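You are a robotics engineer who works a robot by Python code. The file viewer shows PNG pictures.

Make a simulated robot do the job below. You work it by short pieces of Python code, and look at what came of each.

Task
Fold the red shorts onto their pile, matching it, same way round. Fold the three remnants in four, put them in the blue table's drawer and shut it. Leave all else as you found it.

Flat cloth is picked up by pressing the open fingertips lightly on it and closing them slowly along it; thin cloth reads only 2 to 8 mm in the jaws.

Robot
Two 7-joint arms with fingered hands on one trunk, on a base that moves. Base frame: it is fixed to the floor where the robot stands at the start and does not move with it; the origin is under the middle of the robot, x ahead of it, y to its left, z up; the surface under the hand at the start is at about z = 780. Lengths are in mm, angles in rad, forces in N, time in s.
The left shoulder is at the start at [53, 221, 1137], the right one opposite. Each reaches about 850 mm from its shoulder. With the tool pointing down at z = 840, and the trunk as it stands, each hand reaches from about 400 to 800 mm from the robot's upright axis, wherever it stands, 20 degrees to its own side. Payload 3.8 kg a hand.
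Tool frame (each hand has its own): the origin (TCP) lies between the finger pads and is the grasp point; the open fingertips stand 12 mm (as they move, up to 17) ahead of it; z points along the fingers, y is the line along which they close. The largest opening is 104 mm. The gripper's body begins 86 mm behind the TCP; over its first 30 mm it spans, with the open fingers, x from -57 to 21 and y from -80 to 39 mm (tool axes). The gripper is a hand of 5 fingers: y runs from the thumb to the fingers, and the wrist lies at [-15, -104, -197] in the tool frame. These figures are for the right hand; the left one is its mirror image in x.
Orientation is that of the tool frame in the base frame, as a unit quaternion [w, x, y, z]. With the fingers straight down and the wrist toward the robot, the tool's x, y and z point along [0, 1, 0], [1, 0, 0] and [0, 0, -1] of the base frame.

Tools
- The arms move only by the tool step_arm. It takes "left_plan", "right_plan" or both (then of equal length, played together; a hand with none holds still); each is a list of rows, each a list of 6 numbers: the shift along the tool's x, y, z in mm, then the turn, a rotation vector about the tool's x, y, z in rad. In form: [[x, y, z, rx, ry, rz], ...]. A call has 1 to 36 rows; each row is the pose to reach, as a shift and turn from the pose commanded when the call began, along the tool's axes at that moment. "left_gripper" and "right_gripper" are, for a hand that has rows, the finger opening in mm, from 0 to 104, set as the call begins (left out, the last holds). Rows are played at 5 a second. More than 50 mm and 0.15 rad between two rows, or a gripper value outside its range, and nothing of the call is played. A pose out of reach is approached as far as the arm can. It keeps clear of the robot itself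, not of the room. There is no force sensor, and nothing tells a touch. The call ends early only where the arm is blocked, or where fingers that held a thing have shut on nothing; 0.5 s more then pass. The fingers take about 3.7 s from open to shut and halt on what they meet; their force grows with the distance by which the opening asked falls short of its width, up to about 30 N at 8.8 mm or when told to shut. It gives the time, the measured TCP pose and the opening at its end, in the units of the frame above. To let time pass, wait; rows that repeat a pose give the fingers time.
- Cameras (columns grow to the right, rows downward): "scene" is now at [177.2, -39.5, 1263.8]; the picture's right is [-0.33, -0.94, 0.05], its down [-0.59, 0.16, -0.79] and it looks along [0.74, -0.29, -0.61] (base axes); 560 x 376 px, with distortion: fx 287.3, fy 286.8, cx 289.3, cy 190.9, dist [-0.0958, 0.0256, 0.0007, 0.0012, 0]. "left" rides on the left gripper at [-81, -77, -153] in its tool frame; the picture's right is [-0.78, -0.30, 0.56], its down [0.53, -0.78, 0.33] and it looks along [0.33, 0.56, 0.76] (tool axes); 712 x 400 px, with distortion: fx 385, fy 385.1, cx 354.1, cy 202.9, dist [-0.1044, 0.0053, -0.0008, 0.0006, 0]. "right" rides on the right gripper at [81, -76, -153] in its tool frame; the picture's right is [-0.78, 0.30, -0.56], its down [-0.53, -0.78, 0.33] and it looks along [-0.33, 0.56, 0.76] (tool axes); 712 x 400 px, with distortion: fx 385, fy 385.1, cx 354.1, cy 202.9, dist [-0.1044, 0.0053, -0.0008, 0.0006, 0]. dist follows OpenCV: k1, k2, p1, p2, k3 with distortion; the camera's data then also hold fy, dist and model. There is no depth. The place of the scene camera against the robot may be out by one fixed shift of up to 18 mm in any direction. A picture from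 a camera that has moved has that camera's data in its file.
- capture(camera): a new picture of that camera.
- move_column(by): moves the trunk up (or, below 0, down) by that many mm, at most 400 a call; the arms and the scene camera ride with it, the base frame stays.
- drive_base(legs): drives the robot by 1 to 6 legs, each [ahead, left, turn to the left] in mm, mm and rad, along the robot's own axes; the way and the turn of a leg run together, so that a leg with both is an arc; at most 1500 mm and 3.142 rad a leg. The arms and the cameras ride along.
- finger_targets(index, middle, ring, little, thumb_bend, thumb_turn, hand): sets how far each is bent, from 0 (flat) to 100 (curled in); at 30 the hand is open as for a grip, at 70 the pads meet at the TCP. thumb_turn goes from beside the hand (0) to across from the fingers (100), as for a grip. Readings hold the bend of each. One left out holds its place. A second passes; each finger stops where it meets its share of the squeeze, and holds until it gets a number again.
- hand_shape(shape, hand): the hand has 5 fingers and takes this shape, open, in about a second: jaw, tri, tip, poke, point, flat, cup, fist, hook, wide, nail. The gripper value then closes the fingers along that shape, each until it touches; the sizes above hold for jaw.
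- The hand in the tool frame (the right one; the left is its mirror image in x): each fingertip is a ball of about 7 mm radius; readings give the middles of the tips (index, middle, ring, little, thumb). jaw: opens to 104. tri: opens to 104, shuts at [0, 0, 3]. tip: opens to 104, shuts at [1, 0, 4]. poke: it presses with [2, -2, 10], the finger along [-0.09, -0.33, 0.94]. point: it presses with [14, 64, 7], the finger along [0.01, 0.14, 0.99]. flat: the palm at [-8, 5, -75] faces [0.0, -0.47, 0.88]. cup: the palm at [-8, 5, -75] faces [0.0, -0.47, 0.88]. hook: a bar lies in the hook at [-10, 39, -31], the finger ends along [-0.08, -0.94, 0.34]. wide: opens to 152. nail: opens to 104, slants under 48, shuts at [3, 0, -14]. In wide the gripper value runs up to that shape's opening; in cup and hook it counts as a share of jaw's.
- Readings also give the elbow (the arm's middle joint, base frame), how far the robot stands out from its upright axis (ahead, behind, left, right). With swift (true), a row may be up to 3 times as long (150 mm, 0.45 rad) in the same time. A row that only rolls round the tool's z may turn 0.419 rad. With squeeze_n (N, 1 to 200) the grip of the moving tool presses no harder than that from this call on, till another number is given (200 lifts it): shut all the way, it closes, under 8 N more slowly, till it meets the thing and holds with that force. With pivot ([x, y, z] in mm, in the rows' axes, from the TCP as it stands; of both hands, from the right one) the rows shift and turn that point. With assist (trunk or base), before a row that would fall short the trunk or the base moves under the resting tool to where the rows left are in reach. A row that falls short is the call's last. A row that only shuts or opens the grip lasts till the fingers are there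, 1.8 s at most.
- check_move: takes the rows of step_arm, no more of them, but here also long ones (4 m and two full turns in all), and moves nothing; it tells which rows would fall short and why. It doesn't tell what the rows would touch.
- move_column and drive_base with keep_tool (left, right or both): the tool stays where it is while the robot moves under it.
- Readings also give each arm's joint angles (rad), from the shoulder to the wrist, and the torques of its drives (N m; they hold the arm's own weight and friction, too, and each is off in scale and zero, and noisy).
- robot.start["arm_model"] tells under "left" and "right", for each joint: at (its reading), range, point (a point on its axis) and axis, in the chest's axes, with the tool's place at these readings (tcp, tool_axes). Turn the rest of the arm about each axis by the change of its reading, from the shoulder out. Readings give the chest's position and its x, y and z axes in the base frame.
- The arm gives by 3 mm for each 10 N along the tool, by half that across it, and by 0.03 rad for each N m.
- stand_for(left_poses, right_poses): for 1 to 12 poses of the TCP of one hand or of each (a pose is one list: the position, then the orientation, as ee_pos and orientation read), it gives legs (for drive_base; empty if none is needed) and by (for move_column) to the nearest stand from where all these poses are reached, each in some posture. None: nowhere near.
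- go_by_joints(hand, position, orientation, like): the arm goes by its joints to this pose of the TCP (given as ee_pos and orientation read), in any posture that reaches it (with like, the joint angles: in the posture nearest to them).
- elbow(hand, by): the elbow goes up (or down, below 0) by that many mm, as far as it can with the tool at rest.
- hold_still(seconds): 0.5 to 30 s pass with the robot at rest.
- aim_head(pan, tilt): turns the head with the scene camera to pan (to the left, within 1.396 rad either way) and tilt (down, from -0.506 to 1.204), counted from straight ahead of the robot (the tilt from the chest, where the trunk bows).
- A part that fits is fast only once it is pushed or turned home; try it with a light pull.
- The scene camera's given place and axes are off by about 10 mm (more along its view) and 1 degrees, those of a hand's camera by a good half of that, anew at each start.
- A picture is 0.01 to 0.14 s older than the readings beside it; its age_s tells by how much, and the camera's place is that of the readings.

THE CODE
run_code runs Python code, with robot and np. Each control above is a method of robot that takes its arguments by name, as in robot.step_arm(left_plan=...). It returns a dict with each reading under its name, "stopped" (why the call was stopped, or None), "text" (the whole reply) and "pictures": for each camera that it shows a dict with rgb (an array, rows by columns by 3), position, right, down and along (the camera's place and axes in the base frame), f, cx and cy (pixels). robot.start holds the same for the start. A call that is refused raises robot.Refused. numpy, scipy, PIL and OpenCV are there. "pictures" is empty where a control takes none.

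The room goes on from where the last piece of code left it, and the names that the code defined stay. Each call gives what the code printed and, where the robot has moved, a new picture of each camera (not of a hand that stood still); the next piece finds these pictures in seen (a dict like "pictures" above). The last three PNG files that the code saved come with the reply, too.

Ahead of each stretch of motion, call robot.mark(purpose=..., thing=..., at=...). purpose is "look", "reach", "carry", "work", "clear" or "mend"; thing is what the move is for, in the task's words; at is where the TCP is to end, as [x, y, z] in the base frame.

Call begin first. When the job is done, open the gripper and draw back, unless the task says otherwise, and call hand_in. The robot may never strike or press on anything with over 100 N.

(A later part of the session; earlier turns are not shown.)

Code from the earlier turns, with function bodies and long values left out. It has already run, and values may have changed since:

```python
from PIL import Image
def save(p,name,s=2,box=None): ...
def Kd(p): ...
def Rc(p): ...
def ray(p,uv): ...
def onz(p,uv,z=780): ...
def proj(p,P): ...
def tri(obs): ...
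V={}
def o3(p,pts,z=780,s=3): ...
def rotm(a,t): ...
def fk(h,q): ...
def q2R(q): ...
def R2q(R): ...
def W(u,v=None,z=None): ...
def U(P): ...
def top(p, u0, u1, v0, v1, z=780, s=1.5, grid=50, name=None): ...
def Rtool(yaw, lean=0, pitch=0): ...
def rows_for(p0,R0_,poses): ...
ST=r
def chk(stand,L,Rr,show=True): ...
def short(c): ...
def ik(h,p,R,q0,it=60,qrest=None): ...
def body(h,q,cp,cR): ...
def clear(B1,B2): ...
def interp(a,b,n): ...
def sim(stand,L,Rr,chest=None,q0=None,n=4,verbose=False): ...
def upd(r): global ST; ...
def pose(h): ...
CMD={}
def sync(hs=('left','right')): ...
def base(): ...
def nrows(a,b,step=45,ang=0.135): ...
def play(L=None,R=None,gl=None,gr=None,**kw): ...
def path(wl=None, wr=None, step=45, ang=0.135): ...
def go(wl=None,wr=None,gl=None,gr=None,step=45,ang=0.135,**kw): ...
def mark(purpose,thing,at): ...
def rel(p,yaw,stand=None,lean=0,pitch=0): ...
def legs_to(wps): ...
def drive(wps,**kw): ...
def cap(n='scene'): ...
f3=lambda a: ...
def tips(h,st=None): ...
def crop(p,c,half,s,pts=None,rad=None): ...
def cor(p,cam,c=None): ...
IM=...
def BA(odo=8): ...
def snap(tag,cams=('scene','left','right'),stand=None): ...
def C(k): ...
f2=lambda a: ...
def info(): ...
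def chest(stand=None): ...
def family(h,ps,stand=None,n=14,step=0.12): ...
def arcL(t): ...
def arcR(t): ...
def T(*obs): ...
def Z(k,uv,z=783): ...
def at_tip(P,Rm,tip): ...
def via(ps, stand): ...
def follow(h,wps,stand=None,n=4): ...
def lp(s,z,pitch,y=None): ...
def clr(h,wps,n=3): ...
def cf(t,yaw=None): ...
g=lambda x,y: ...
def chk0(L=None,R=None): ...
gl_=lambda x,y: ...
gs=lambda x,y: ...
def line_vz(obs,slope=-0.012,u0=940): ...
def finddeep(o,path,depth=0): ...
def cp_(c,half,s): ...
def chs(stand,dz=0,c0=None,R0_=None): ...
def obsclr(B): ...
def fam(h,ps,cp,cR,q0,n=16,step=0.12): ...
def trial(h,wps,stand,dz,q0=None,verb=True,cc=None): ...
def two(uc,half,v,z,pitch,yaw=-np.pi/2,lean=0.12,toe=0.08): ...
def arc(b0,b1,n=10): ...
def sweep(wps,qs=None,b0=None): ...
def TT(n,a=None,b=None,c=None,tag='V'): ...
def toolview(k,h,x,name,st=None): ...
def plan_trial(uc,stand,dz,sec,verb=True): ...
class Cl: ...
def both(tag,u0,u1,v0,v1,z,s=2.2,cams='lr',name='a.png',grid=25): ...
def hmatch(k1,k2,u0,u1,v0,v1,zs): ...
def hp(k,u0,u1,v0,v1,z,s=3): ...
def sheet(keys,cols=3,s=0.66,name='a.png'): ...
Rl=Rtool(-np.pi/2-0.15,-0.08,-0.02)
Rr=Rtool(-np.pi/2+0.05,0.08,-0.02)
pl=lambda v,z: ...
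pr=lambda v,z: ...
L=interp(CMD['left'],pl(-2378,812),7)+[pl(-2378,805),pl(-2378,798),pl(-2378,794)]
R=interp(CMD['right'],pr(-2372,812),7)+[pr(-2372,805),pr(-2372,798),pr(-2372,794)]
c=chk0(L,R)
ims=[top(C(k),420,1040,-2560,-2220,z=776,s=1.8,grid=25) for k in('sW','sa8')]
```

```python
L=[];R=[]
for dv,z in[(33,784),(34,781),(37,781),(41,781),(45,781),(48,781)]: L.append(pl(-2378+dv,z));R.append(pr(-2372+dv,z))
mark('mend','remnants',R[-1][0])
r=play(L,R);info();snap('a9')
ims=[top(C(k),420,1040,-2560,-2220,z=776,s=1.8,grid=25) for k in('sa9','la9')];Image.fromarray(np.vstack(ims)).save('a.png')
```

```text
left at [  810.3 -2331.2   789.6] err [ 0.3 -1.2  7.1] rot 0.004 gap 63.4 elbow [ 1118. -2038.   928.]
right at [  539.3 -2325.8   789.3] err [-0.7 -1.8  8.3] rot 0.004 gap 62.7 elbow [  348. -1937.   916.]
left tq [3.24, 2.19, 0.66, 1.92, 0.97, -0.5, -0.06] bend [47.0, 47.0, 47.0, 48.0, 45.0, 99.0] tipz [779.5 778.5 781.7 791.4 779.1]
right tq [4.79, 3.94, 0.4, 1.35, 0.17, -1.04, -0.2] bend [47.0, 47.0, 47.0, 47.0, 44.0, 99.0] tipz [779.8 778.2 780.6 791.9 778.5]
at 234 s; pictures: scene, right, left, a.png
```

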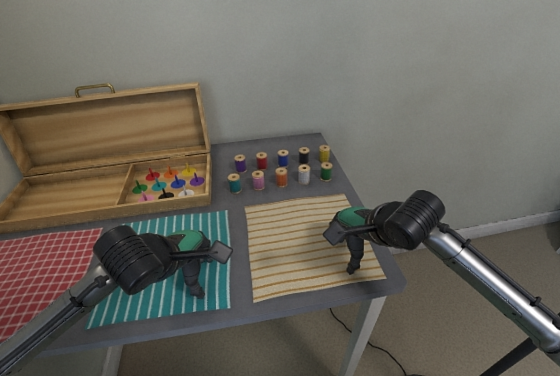

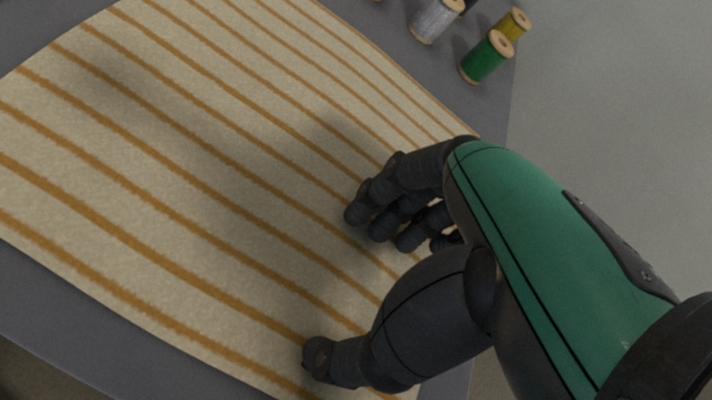

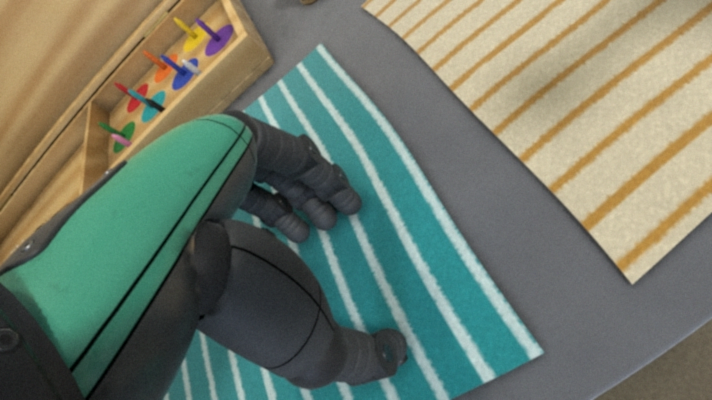

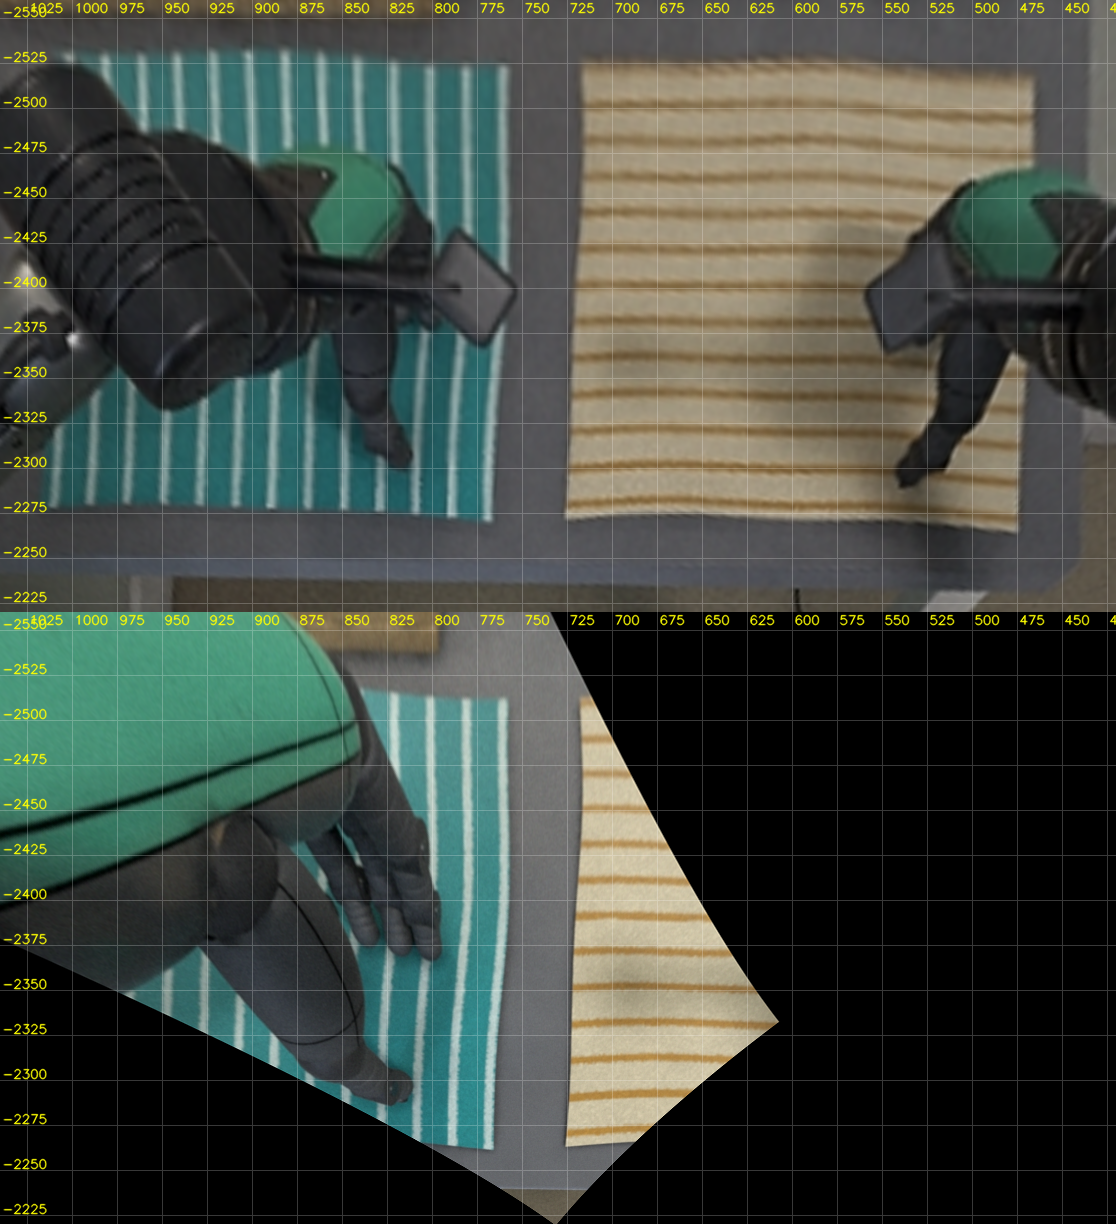

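```python
tl=rel((510,190,935),-0.1,pitch=-0.9);tr=rel((510,-190,935),0.1,pitch=-0.9)
wl=[pl(-2330,805),tl];wr=[pr(-2324,805),tr]
L,R=path(wl,wr,step=[13,45]);c=chk0(L,R);print(c,len(L));follow('left',wl);follow('right',wr);assert c=='OK'
mark('clear','flat pieces',tr[0])
r=play(L,R);print(ST['stands out'])
wps=[(715,-1660,-2.4),(330,-1585,-3.35),(-30,-1330,-4.15)]
sweep(wps)
```

```text
OK 9
[  810. -2330.   806.] e 0 elbow [ 1119. -2041.   931.] wrist [  856. -2227.  1000.] [ 0.4   0.77 -0.56  2.16  0.36 -1.35  0.89]
[  826. -2369.   935.] e 0 elbow [ 1163. -1962.   943.] wrist [  905. -2164.   976.] [-0.03  0.88 -0.32  2.36 -0.59 -0.69  1.28]
[  540. -2324.   805.] e 0 elbow [  346. -1939.   919.] wrist [  504. -2217.   998.] [ 0.6   0.58 -0.65  1.93  0.48 -1.27  0.56]
[  453. -2294.   935.] e 0 elbow [  332. -1777.   916.] wrist [  460. -2074.   976.] [-0.09  0.73 -0.22  2.37 -0.51 -0.62  1.08]
left at [  825.7 -2369.2   934.8] err [-0.3 -0.2 -0.2] rot 0.002 gap 60.6 elbow [ 1162. -1961.   941.]
right at [  453.  -2293.7   934.7] err [-0.5  0.4 -0.3] rot 0.002 gap 59.8 elbow [  337. -1774.   913.]
[550.0, 380.0, 520.0, 480.0]
(715, -1660, -2.4) wall,pole,post,table(axis),lampfoot(axis),lowest [125.  27. 763. 466. 452. 840.]
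(330, -1585, -3.35) wall,pole,post,table(axis),lampfoot(axis),lowest [365. -12. 579. 396. 375. 840.]
(-30, -1330, -4.15) wall,pole,post,table(axis),lampfoot(axis),lowest [890.  78. 524. 394. 403. 840.]
at 236 s; pictures: scene, right, left
```

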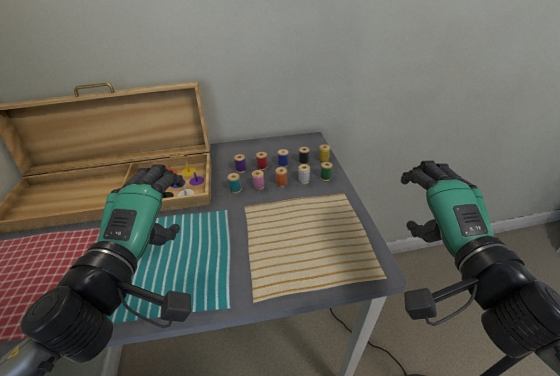

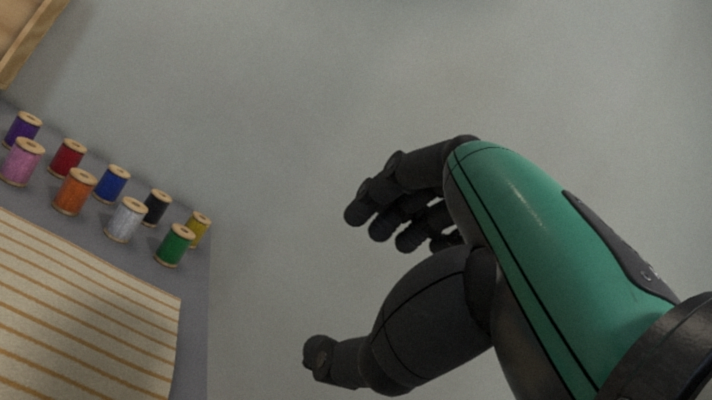

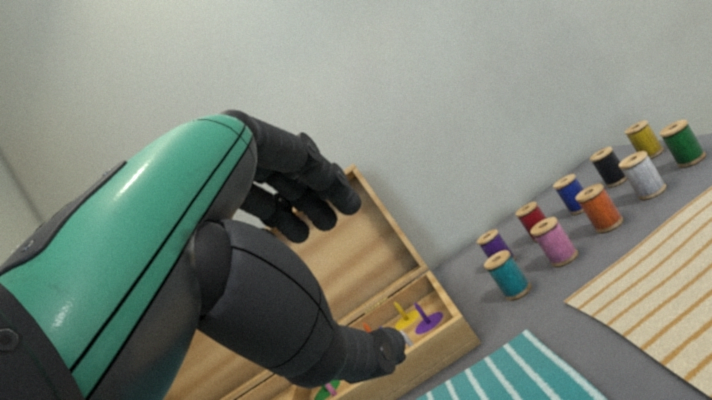

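```python
mark('look','remnants',rel((510,-190,935),0,(-30,-1330,-4.15))[0])
r=upd(robot.elbow(hand='left',by=-70));print(U(ST['left_elbow']),ST['stands out'])
wps=[(790,-1660,-2.0),(760,-1620,-2.9),(330,-1575,-3.4),(-30,-1310,-4.15)]
sweep(wps)
```

```text
[ 1077.65 -1900.2    876.  ] [550.0, 380.0, 410.0, 480.0]
(790, -1660, -2.0) wall,pole,post,table(axis),lampfoot(axis),lowest [167. 133. 900. 466. 462. 804.]
(760, -1620, -2.9) wall,pole,post,table(axis),lampfoot(axis),lowest [186. 138. 615. 426. 583. 804.]
(330, -1575, -3.4) wall,pole,post,table(axis),lampfoot(axis),lowest [489. 121. 569. 386. 405. 804.]
(-30, -1310, -4.15) wall,pole,post,table(axis),lampfoot(axis),lowest [873. 147. 506. 381. 415. 804.]
at 237 s; pictures: scene
```

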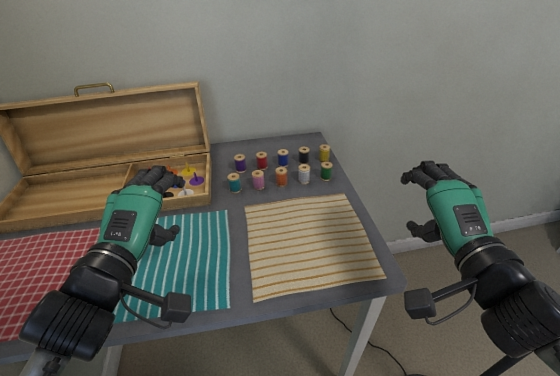

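```python
r=upd(robot.aim_head(pan=-0.15,tilt=0.25))
r=drive(wps)
snap('b0')
save(IM['sb0'][0],'a.png',2.5)
```

```text
base [  -27.87 -1302.11     2.1 ] stands out [550.0, 380.0, 420.0, 480.0]
at 249 s; pictures: scene, right, left, a.png
```

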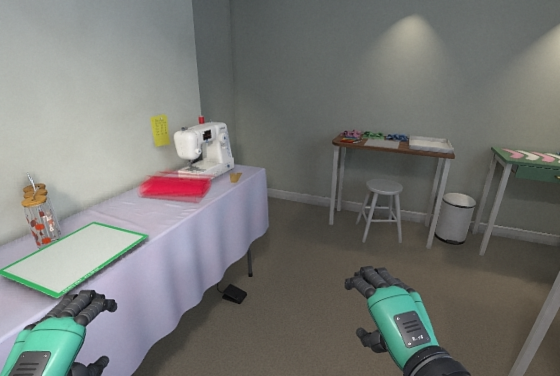

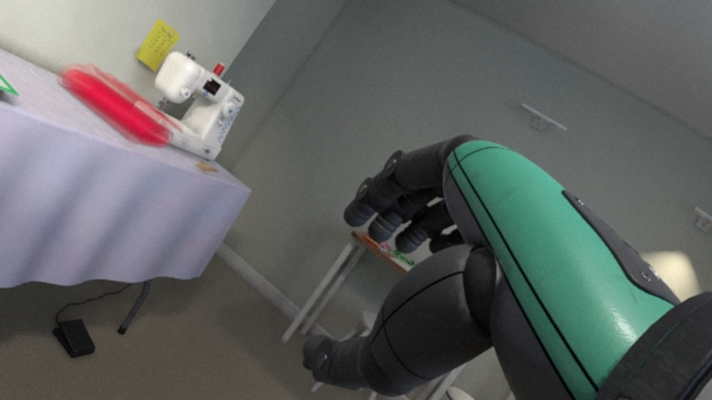

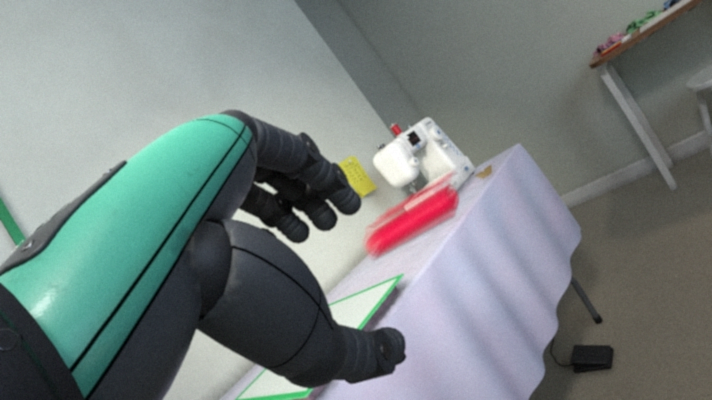

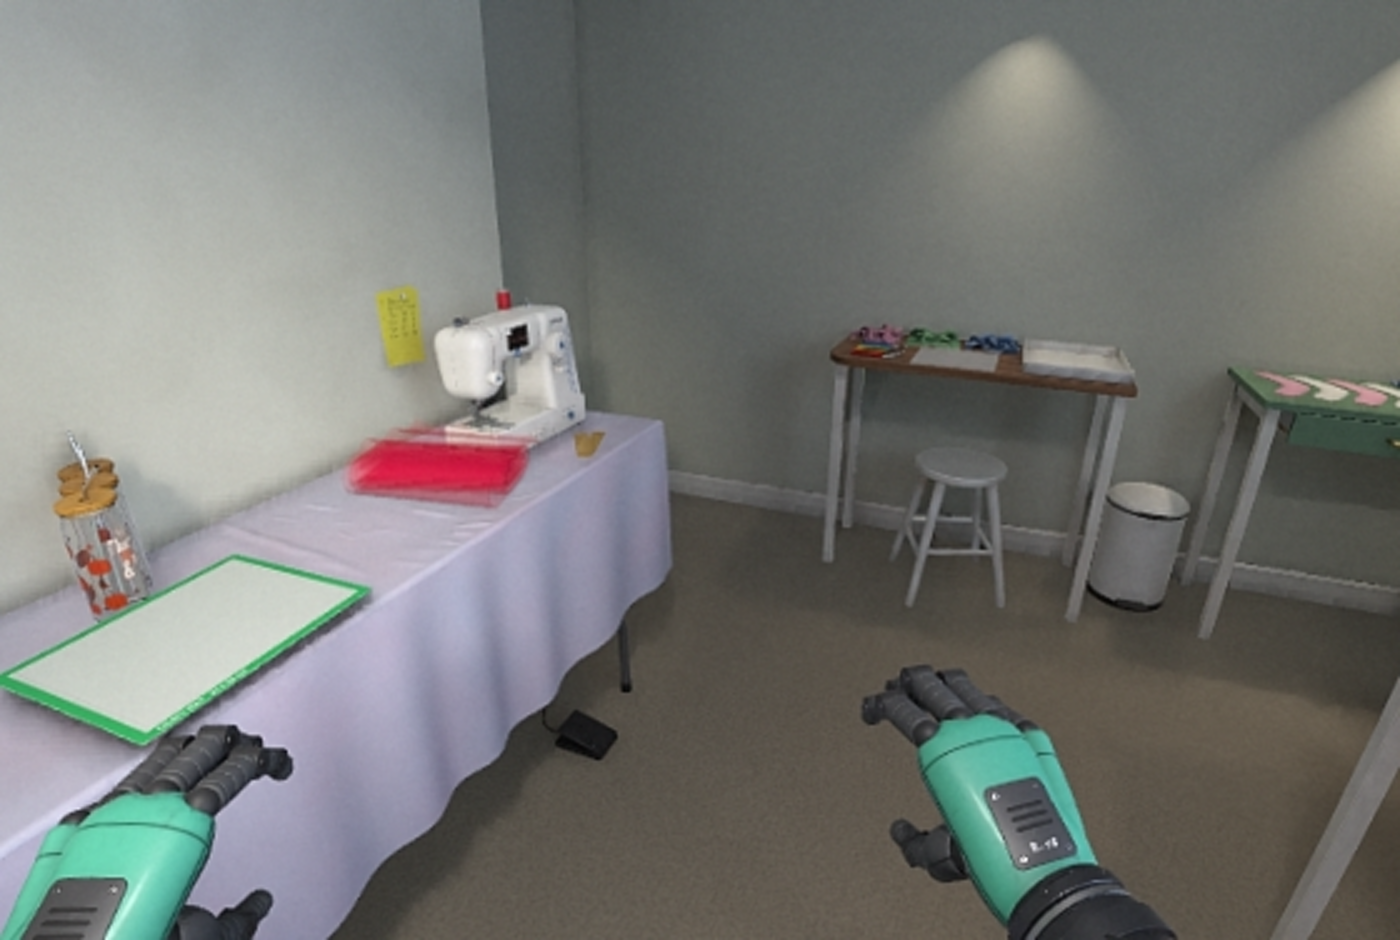

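```python
Image.fromarray(crop(C('sb0'),(395,148),(70,30),9)).save('a.png')
im=top(C('sb0'),-1300,1000,-600,1700,z=0,s=0.4,grid=200,name='b.png')
print(base())
wps=[(-170,-800,1.65),(-60,300,1.45)]
sweep(wps)
```

```text
[  -27.87 -1302.11     2.1 ]
(-170, -800, 1.65) wall,pole,post,table(axis),lampfoot(axis),lowest [971. 818. 290. 449. 757. 805.]
(-60, 300, 1.45) wall,pole,post,table(axis),lampfoot(axis),lowest [ 922. 1387.  217.  453. 1333.  805.]
at 249 s; pictures: a.png, b.png
```

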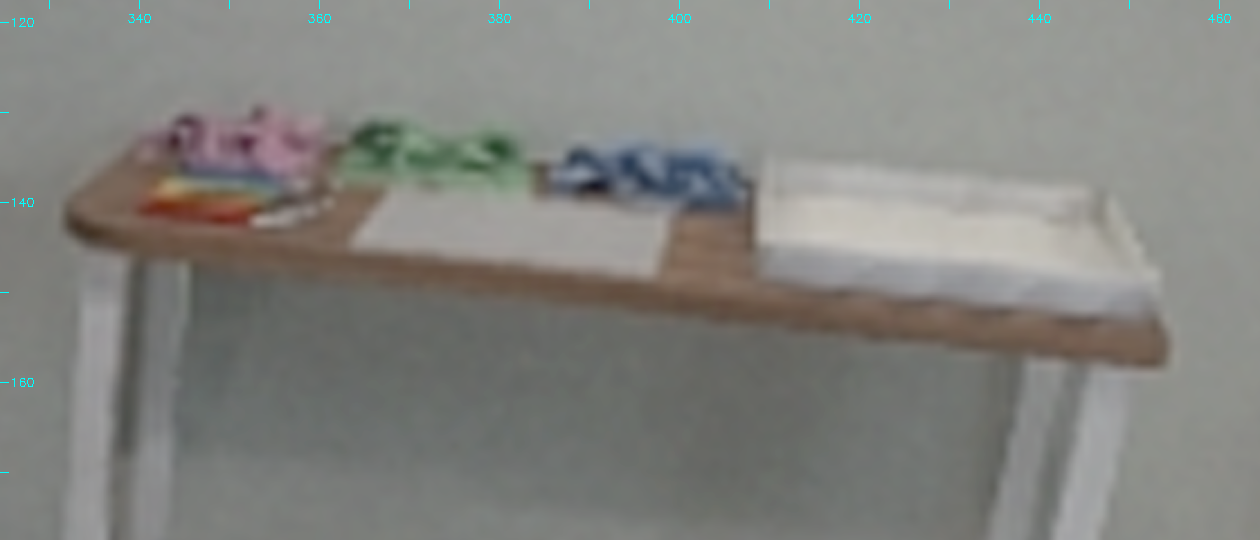

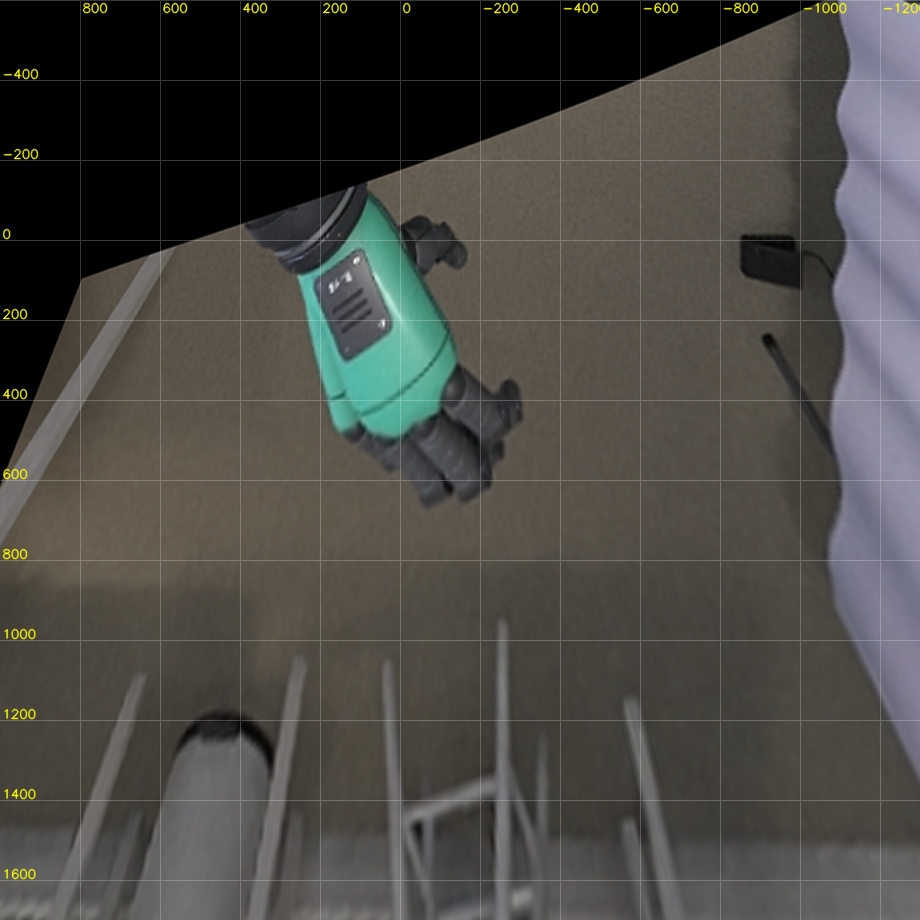

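```python
wps=[(-150,-800,1.65),(20,380,1.45)]
mark('look','remnants',rel((510,-190,935),0,wps[-1])[0])
r=drive(wps)
snap('b1')
save(IM['sb1'][0],'a.png',2.5)
```

```text
base [  6.35 394.83   1.48] stands out [550.0, 370.0, 420.0, 480.0]
at 262 s; pictures: scene, right, left, a.png
```

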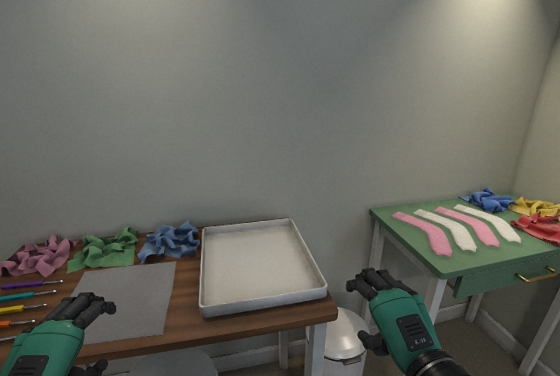

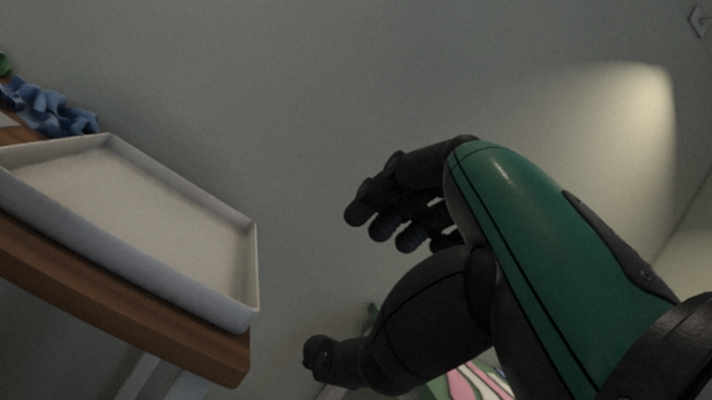

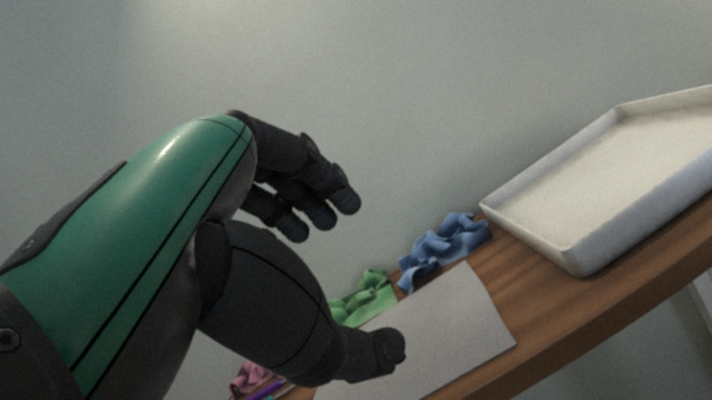

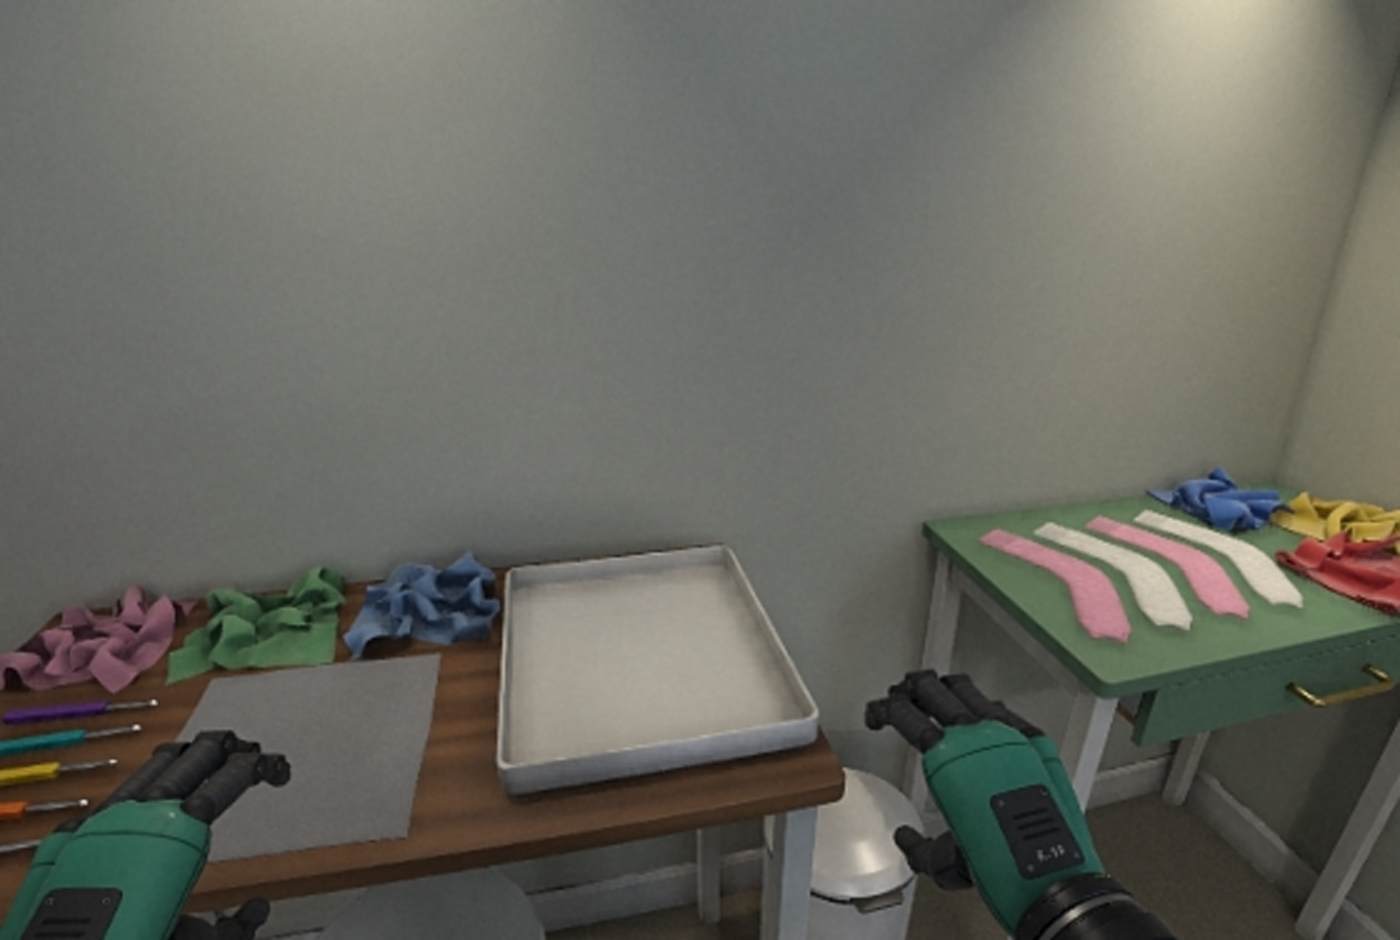

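```python
Image.fromarray(crop(C('sb1'),(105,270),(105,65),6)).save('a.png')
Image.fromarray(crop(C('lb1'),(375,300),(160,100),4)).save('b.png')
mark('look','remnants',pose('right')[0])
r=upd(robot.aim_head(pan=-0.8,tilt=0.3));snap('b2',['scene'])
Image.fromarray(crop(C('sb2'),(280,180),(100,60),7)).save('c.png')
```

```text
at 264 s; pictures: scene, a.png, b.png, c.png
```

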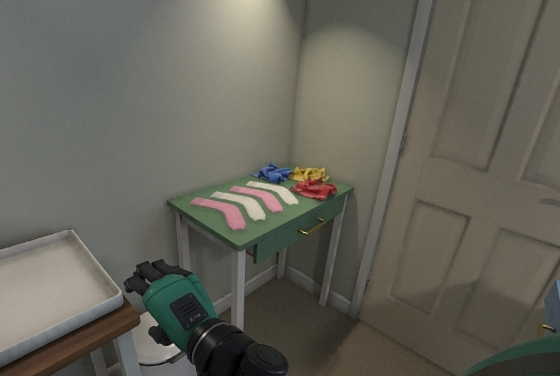

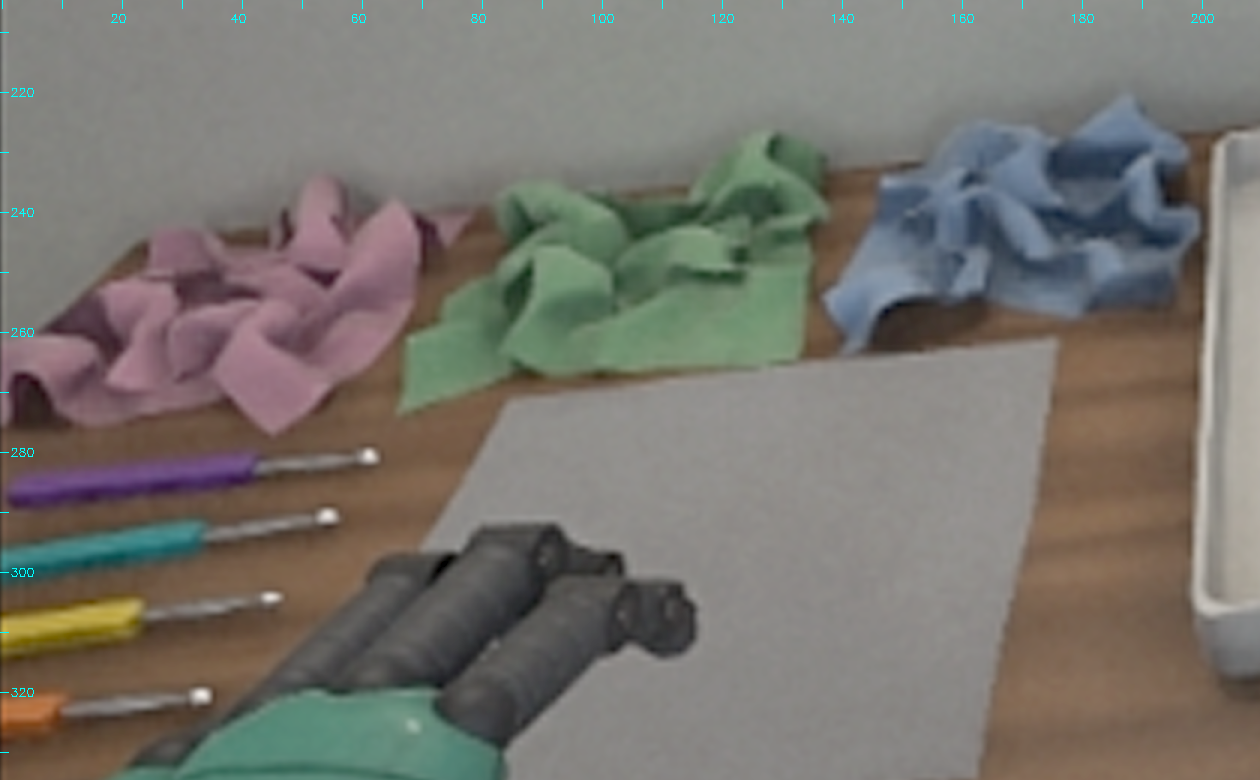

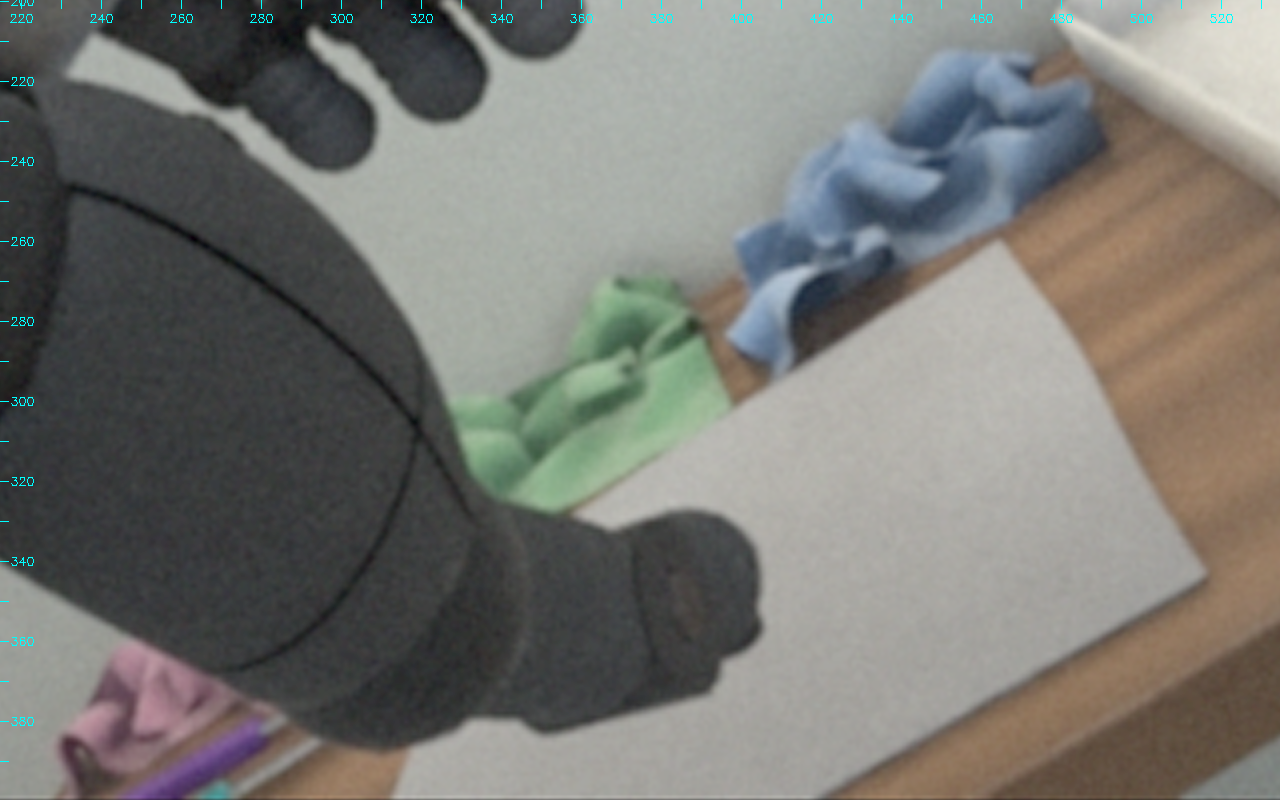

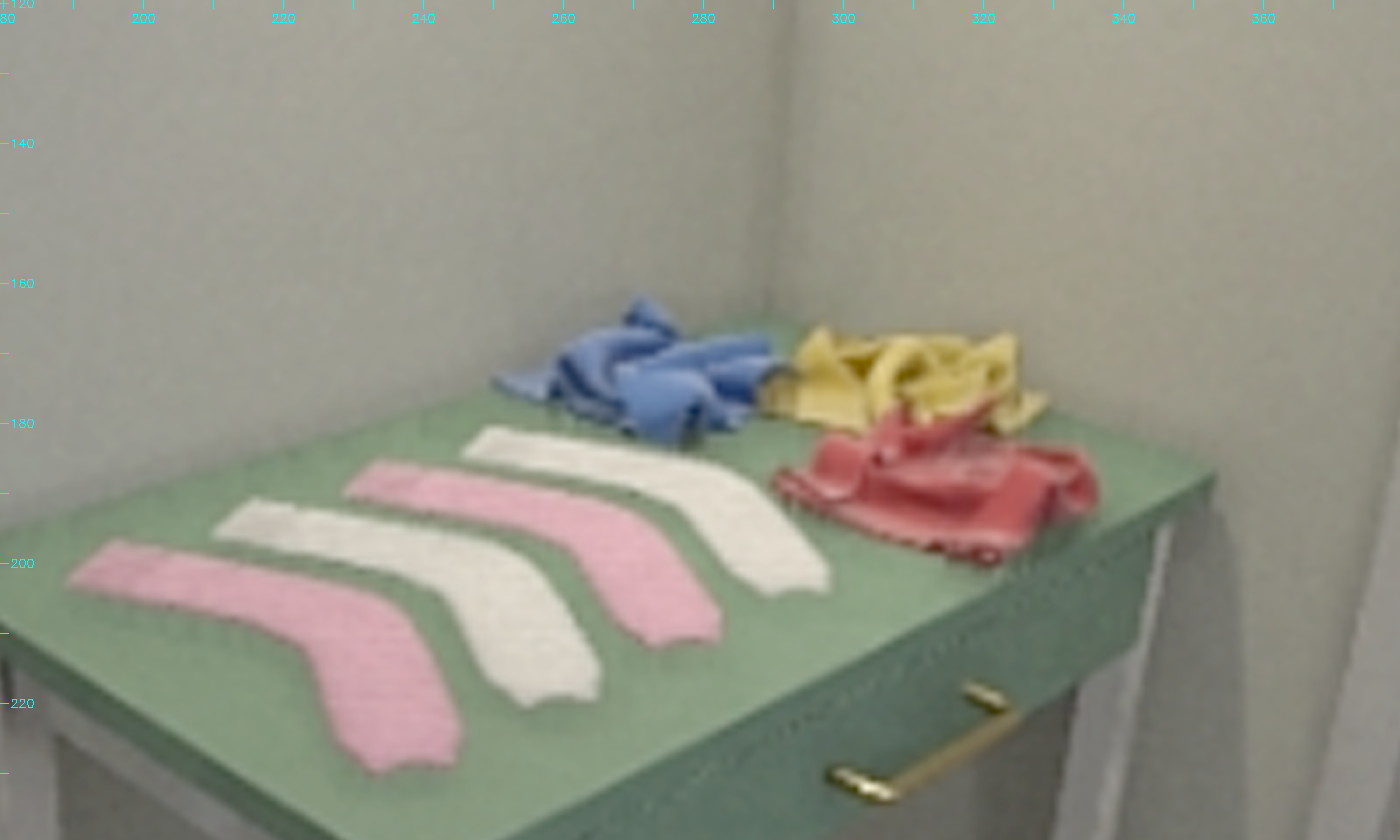

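```python
im=top(C('sb1'),-700,400,950,1600,z=780,s=1.2,grid=50,name='a.png')
im=top(C('sb2'),550,1500,950,1600,z=780,s=1.4,grid=50,name='b.png')
im=top(C('sb0'),-700,1000,700,1600,z=0,s=0.7,grid=100,name='c.png')
```

```text
at 264 s; pictures: a.png, b.png, c.png
```

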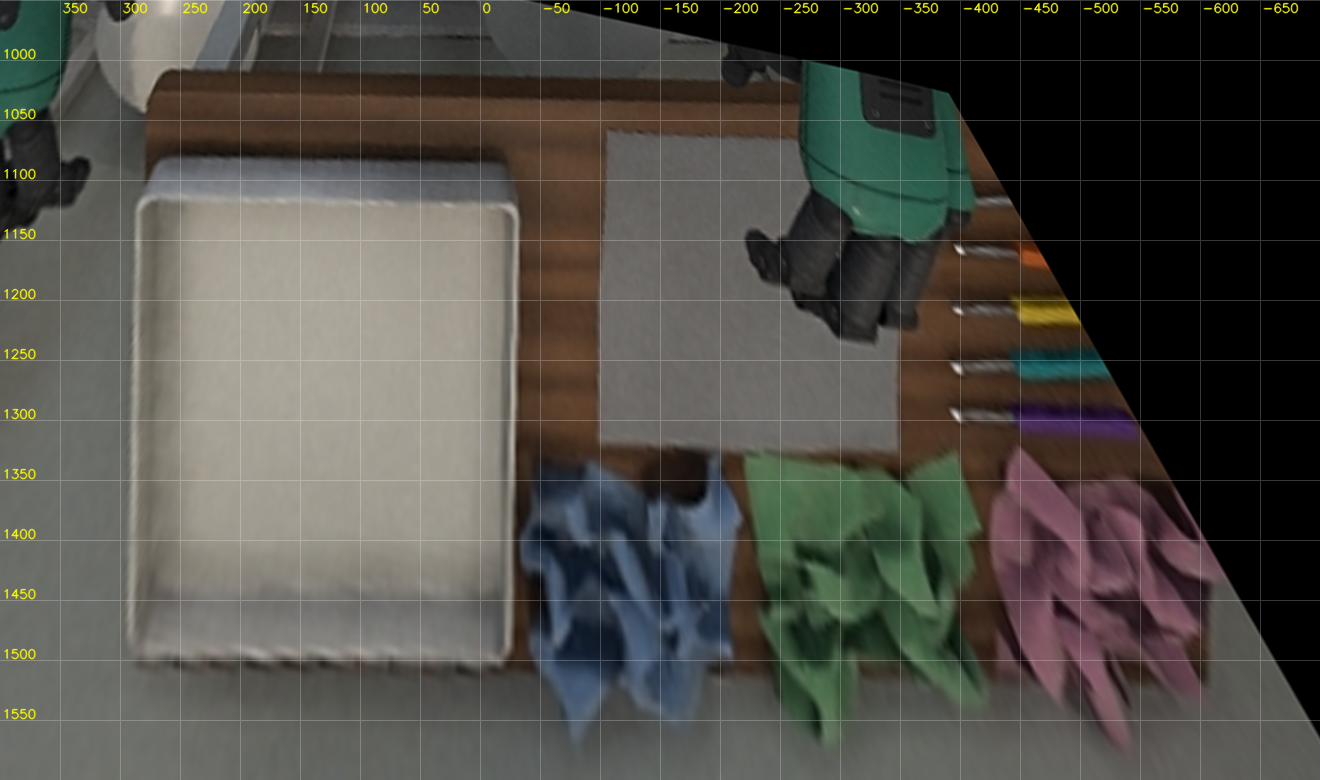

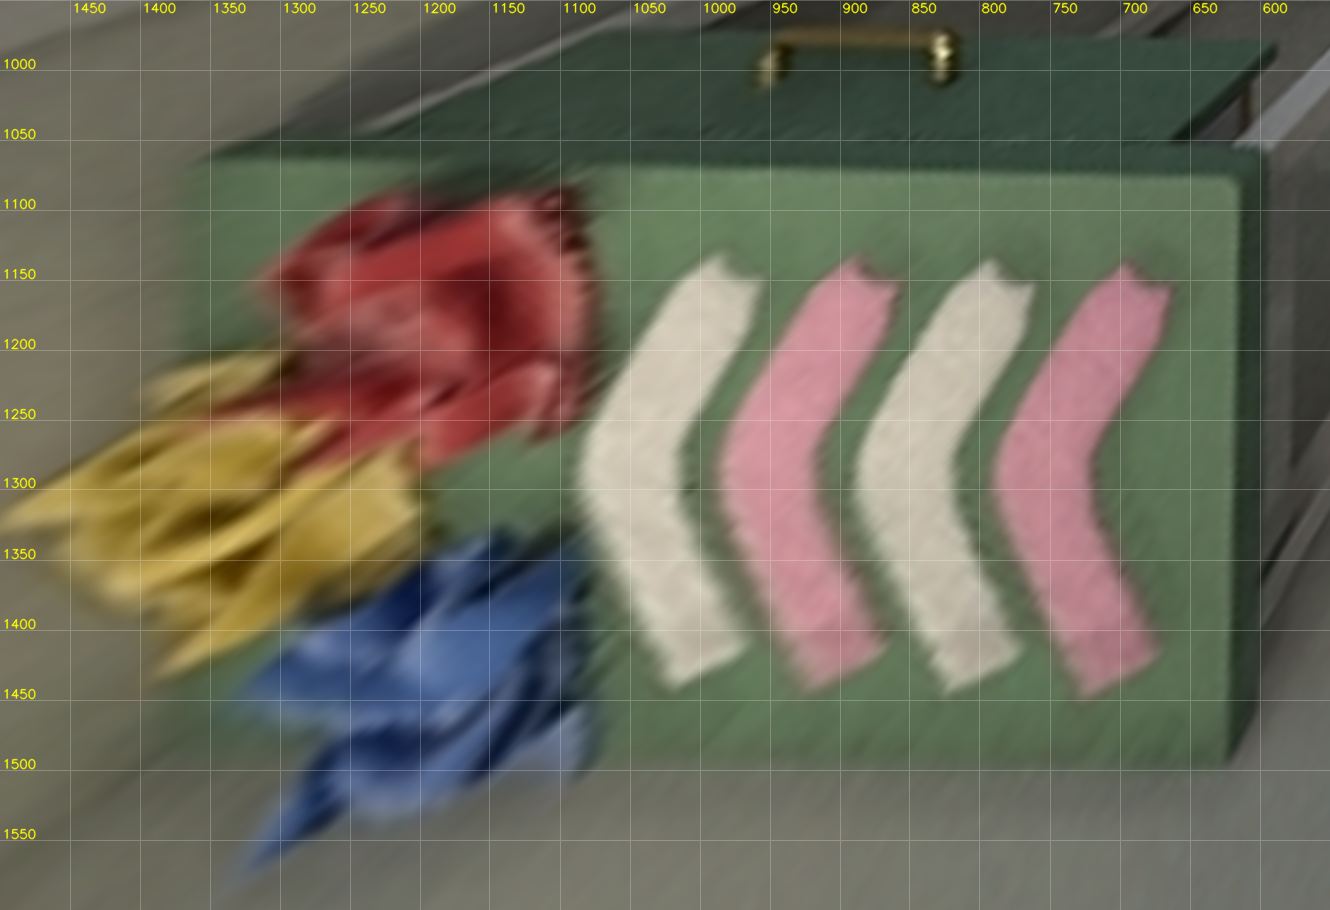

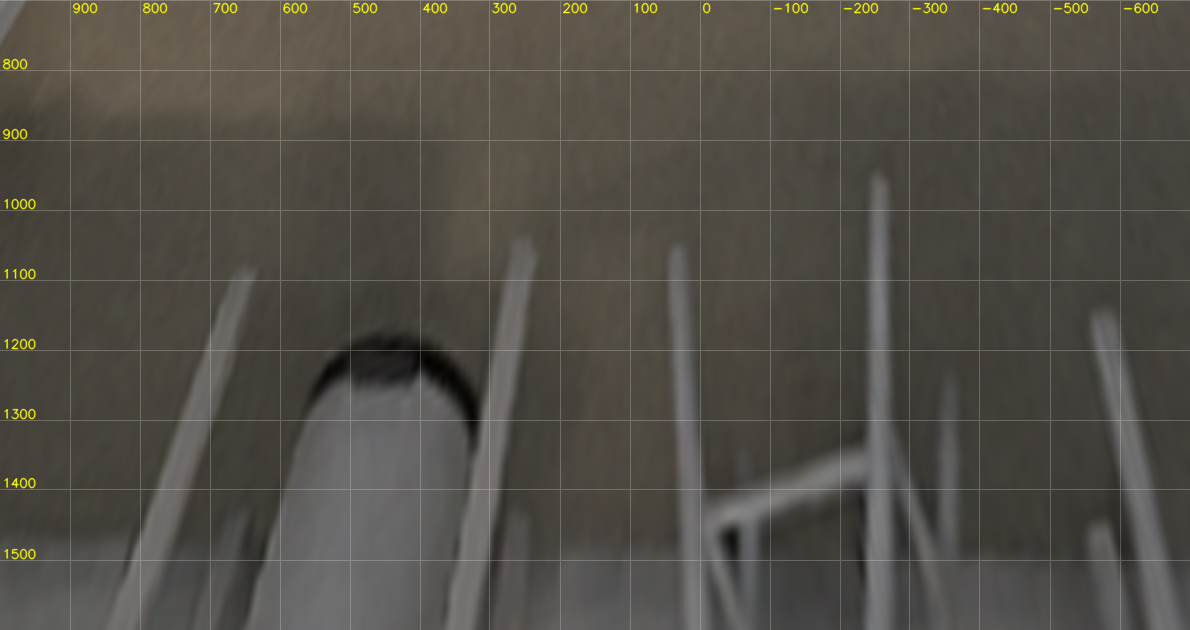

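```python
fa=cp_((105,270),(105,65),6);fb=cp_((375,300),(160,100),4)
print('arch',T(('sb1',fa(905,298)),('lb1',fb(812,272))))
print('grey corner',T(('sb1',fa(1058,338)),('lb1',fb(1000,240))))
print('blue foot',T(('sb1',fa(858,354)),('lb1',fb(778,380))))
print('blue tipL',T(('sb1',fa(823,298)),('lb1',fb(727,340))))
print('blue hump',T(('sb1',fa(975,250)),('lb1',fb(875,232))))
sB=(90,610,1.4);sweep([sB])
Rb=Rtool(1.62,0,-0.55)
trial('left',[([-160,1300,880],Rb),([-165,1335,825],Rb),([-165,1335,800],Rb)],sB,0,cc=chest(sB));
```

```text
arch (array([-154.9, 1313. ,  814.2]), [6.6, 6.6])
grey corner (array([ -90.1, 1301.4,  788.8]), [5.7, 5.7])
blue foot (array([-187.8, 1323.5,  781.4]), [2.9, 2.9])
blue tipL (array([-201.2, 1344.3,  800.7]), [5.6, 5.6])
blue hump (array([-132.1, 1371.2,  798.6]), [8.3, 8.3])
(90, 610, 1.4) wall,pole,post,table(axis),lampfoot(axis),lowest [ 773. 2434.  842.  303. 2397.  805.]
  left [-160. 1300.  880.] e 0 elbow [-273.  806.  913.] wall,pole [1382. 2771.] worst [1273. 2771.] [ 0.36  0.64 -0.11  1.79  0.1  -0.82  0.6 ]
  left [-165. 1335.  825.] e 0 elbow [-250.  824.  908.] wall,pole [1387. 2771.] worst [1287. 2771.] [ 0.44  0.57 -0.17  1.53  0.04 -0.64  0.59]
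  left [-165. 1335.  800.] e 0 elbow [-243.  821.  902.] wall,pole [1387. 2771.] worst [1294. 2771.] [ 0.43  0.54 -0.17  1.48  0.   -0.58  0.61]
at 264 s; pictures: none, as the robot has not moved
```

```python
Rb=Rtool(1.6,0,-0.4)
mark('reach','blue crumpled piece on the brown table',[-160,1368,850])
r=upd(robot.aim_head(pan=0.25,tilt=0.45))
r=drive([sB])
wl=[([-160,1330,900],Rb),([-160,1368,855],Rb)]
L,_=path(wl,None,step=[45,30]);c=chk0(L);print(c);follow('left',wl);assert c=='OK'
r=play(L);snap('b3',['scene','left'])
```

```text
base [ 93.51 609.     1.4 ] stands out [550.0, 380.0, 420.0, 480.0]
OK
[-160. 1330.  900.] e 0 elbow [-274.  859.  947.] wrist [-170. 1156. 1041.] [ 0.62  0.7  -0.23  1.63  0.33 -0.97  0.5 ]
[-160. 1368.  855.] e 0 elbow [-248.  879.  945.] wrist [-170. 1195.  996.] [ 0.71  0.61 -0.3   1.38  0.29 -0.81  0.45]
left at [-159.9 1368.   855.6] err [ 0.1 -0.   0.6] rot 0.006 gap 60.6 elbow [-243.  878.  942.]
at 270 s; pictures: scene, right, left
```

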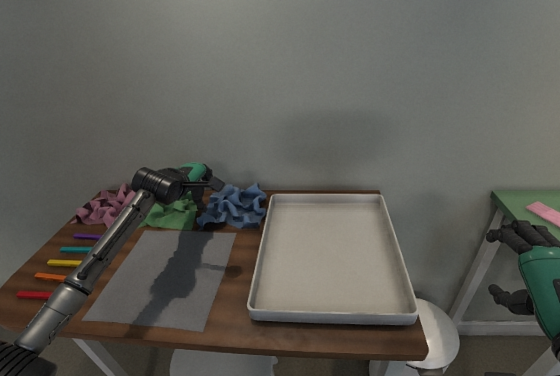

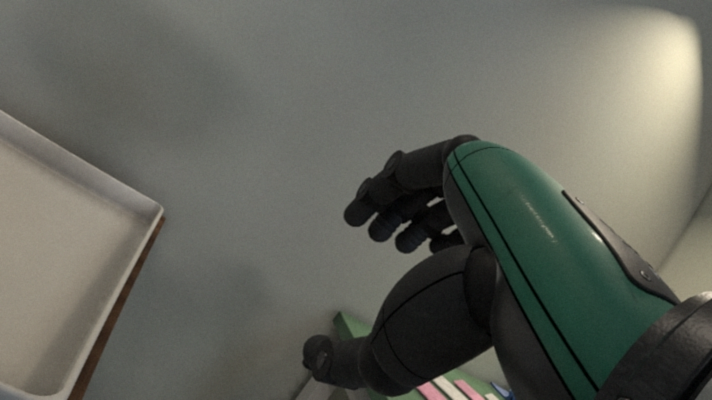

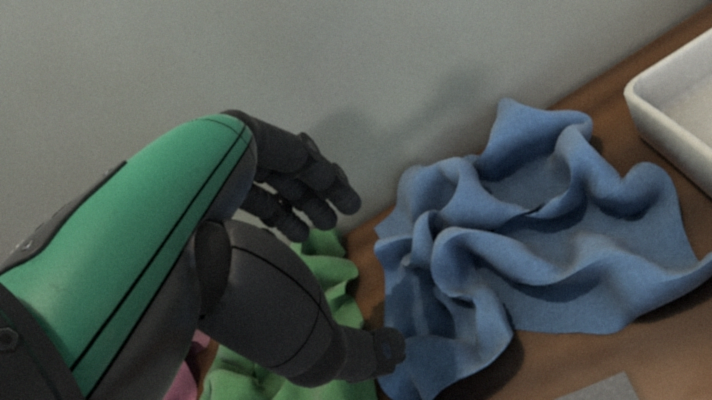

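```python
for z in(800,808,815): print(z,Z('lb3',(480,338),z),Z('lb3',(505,330),z),Z('lb3',(628,372),778))
print(U(tips('left')).round())
Image.fromarray(crop(C('sb3'),(230,205),(50,35),9)).save('a.png')
```

```text
800 [[-131.5 1345.9  800. ]] [[-119.2 1344.2  800. ]] [[ -82.5 1315.5  778. ]]
808 [[-129.  1340.9  808. ]] [[-117.3 1339.3  808. ]] [[ -82.5 1315.5  778. ]]
815 [[-126.8 1336.5  815. ]] [[-115.6 1335.1  815. ]] [[ -82.5 1315.5  778. ]]
[[-155. 1404.  866.]
 [-171. 1402.  866.]
 [-188. 1402.  871.]
 [-203. 1397.  880.]
 [-159. 1334.  838.]]
at 270 s; pictures: a.png
```

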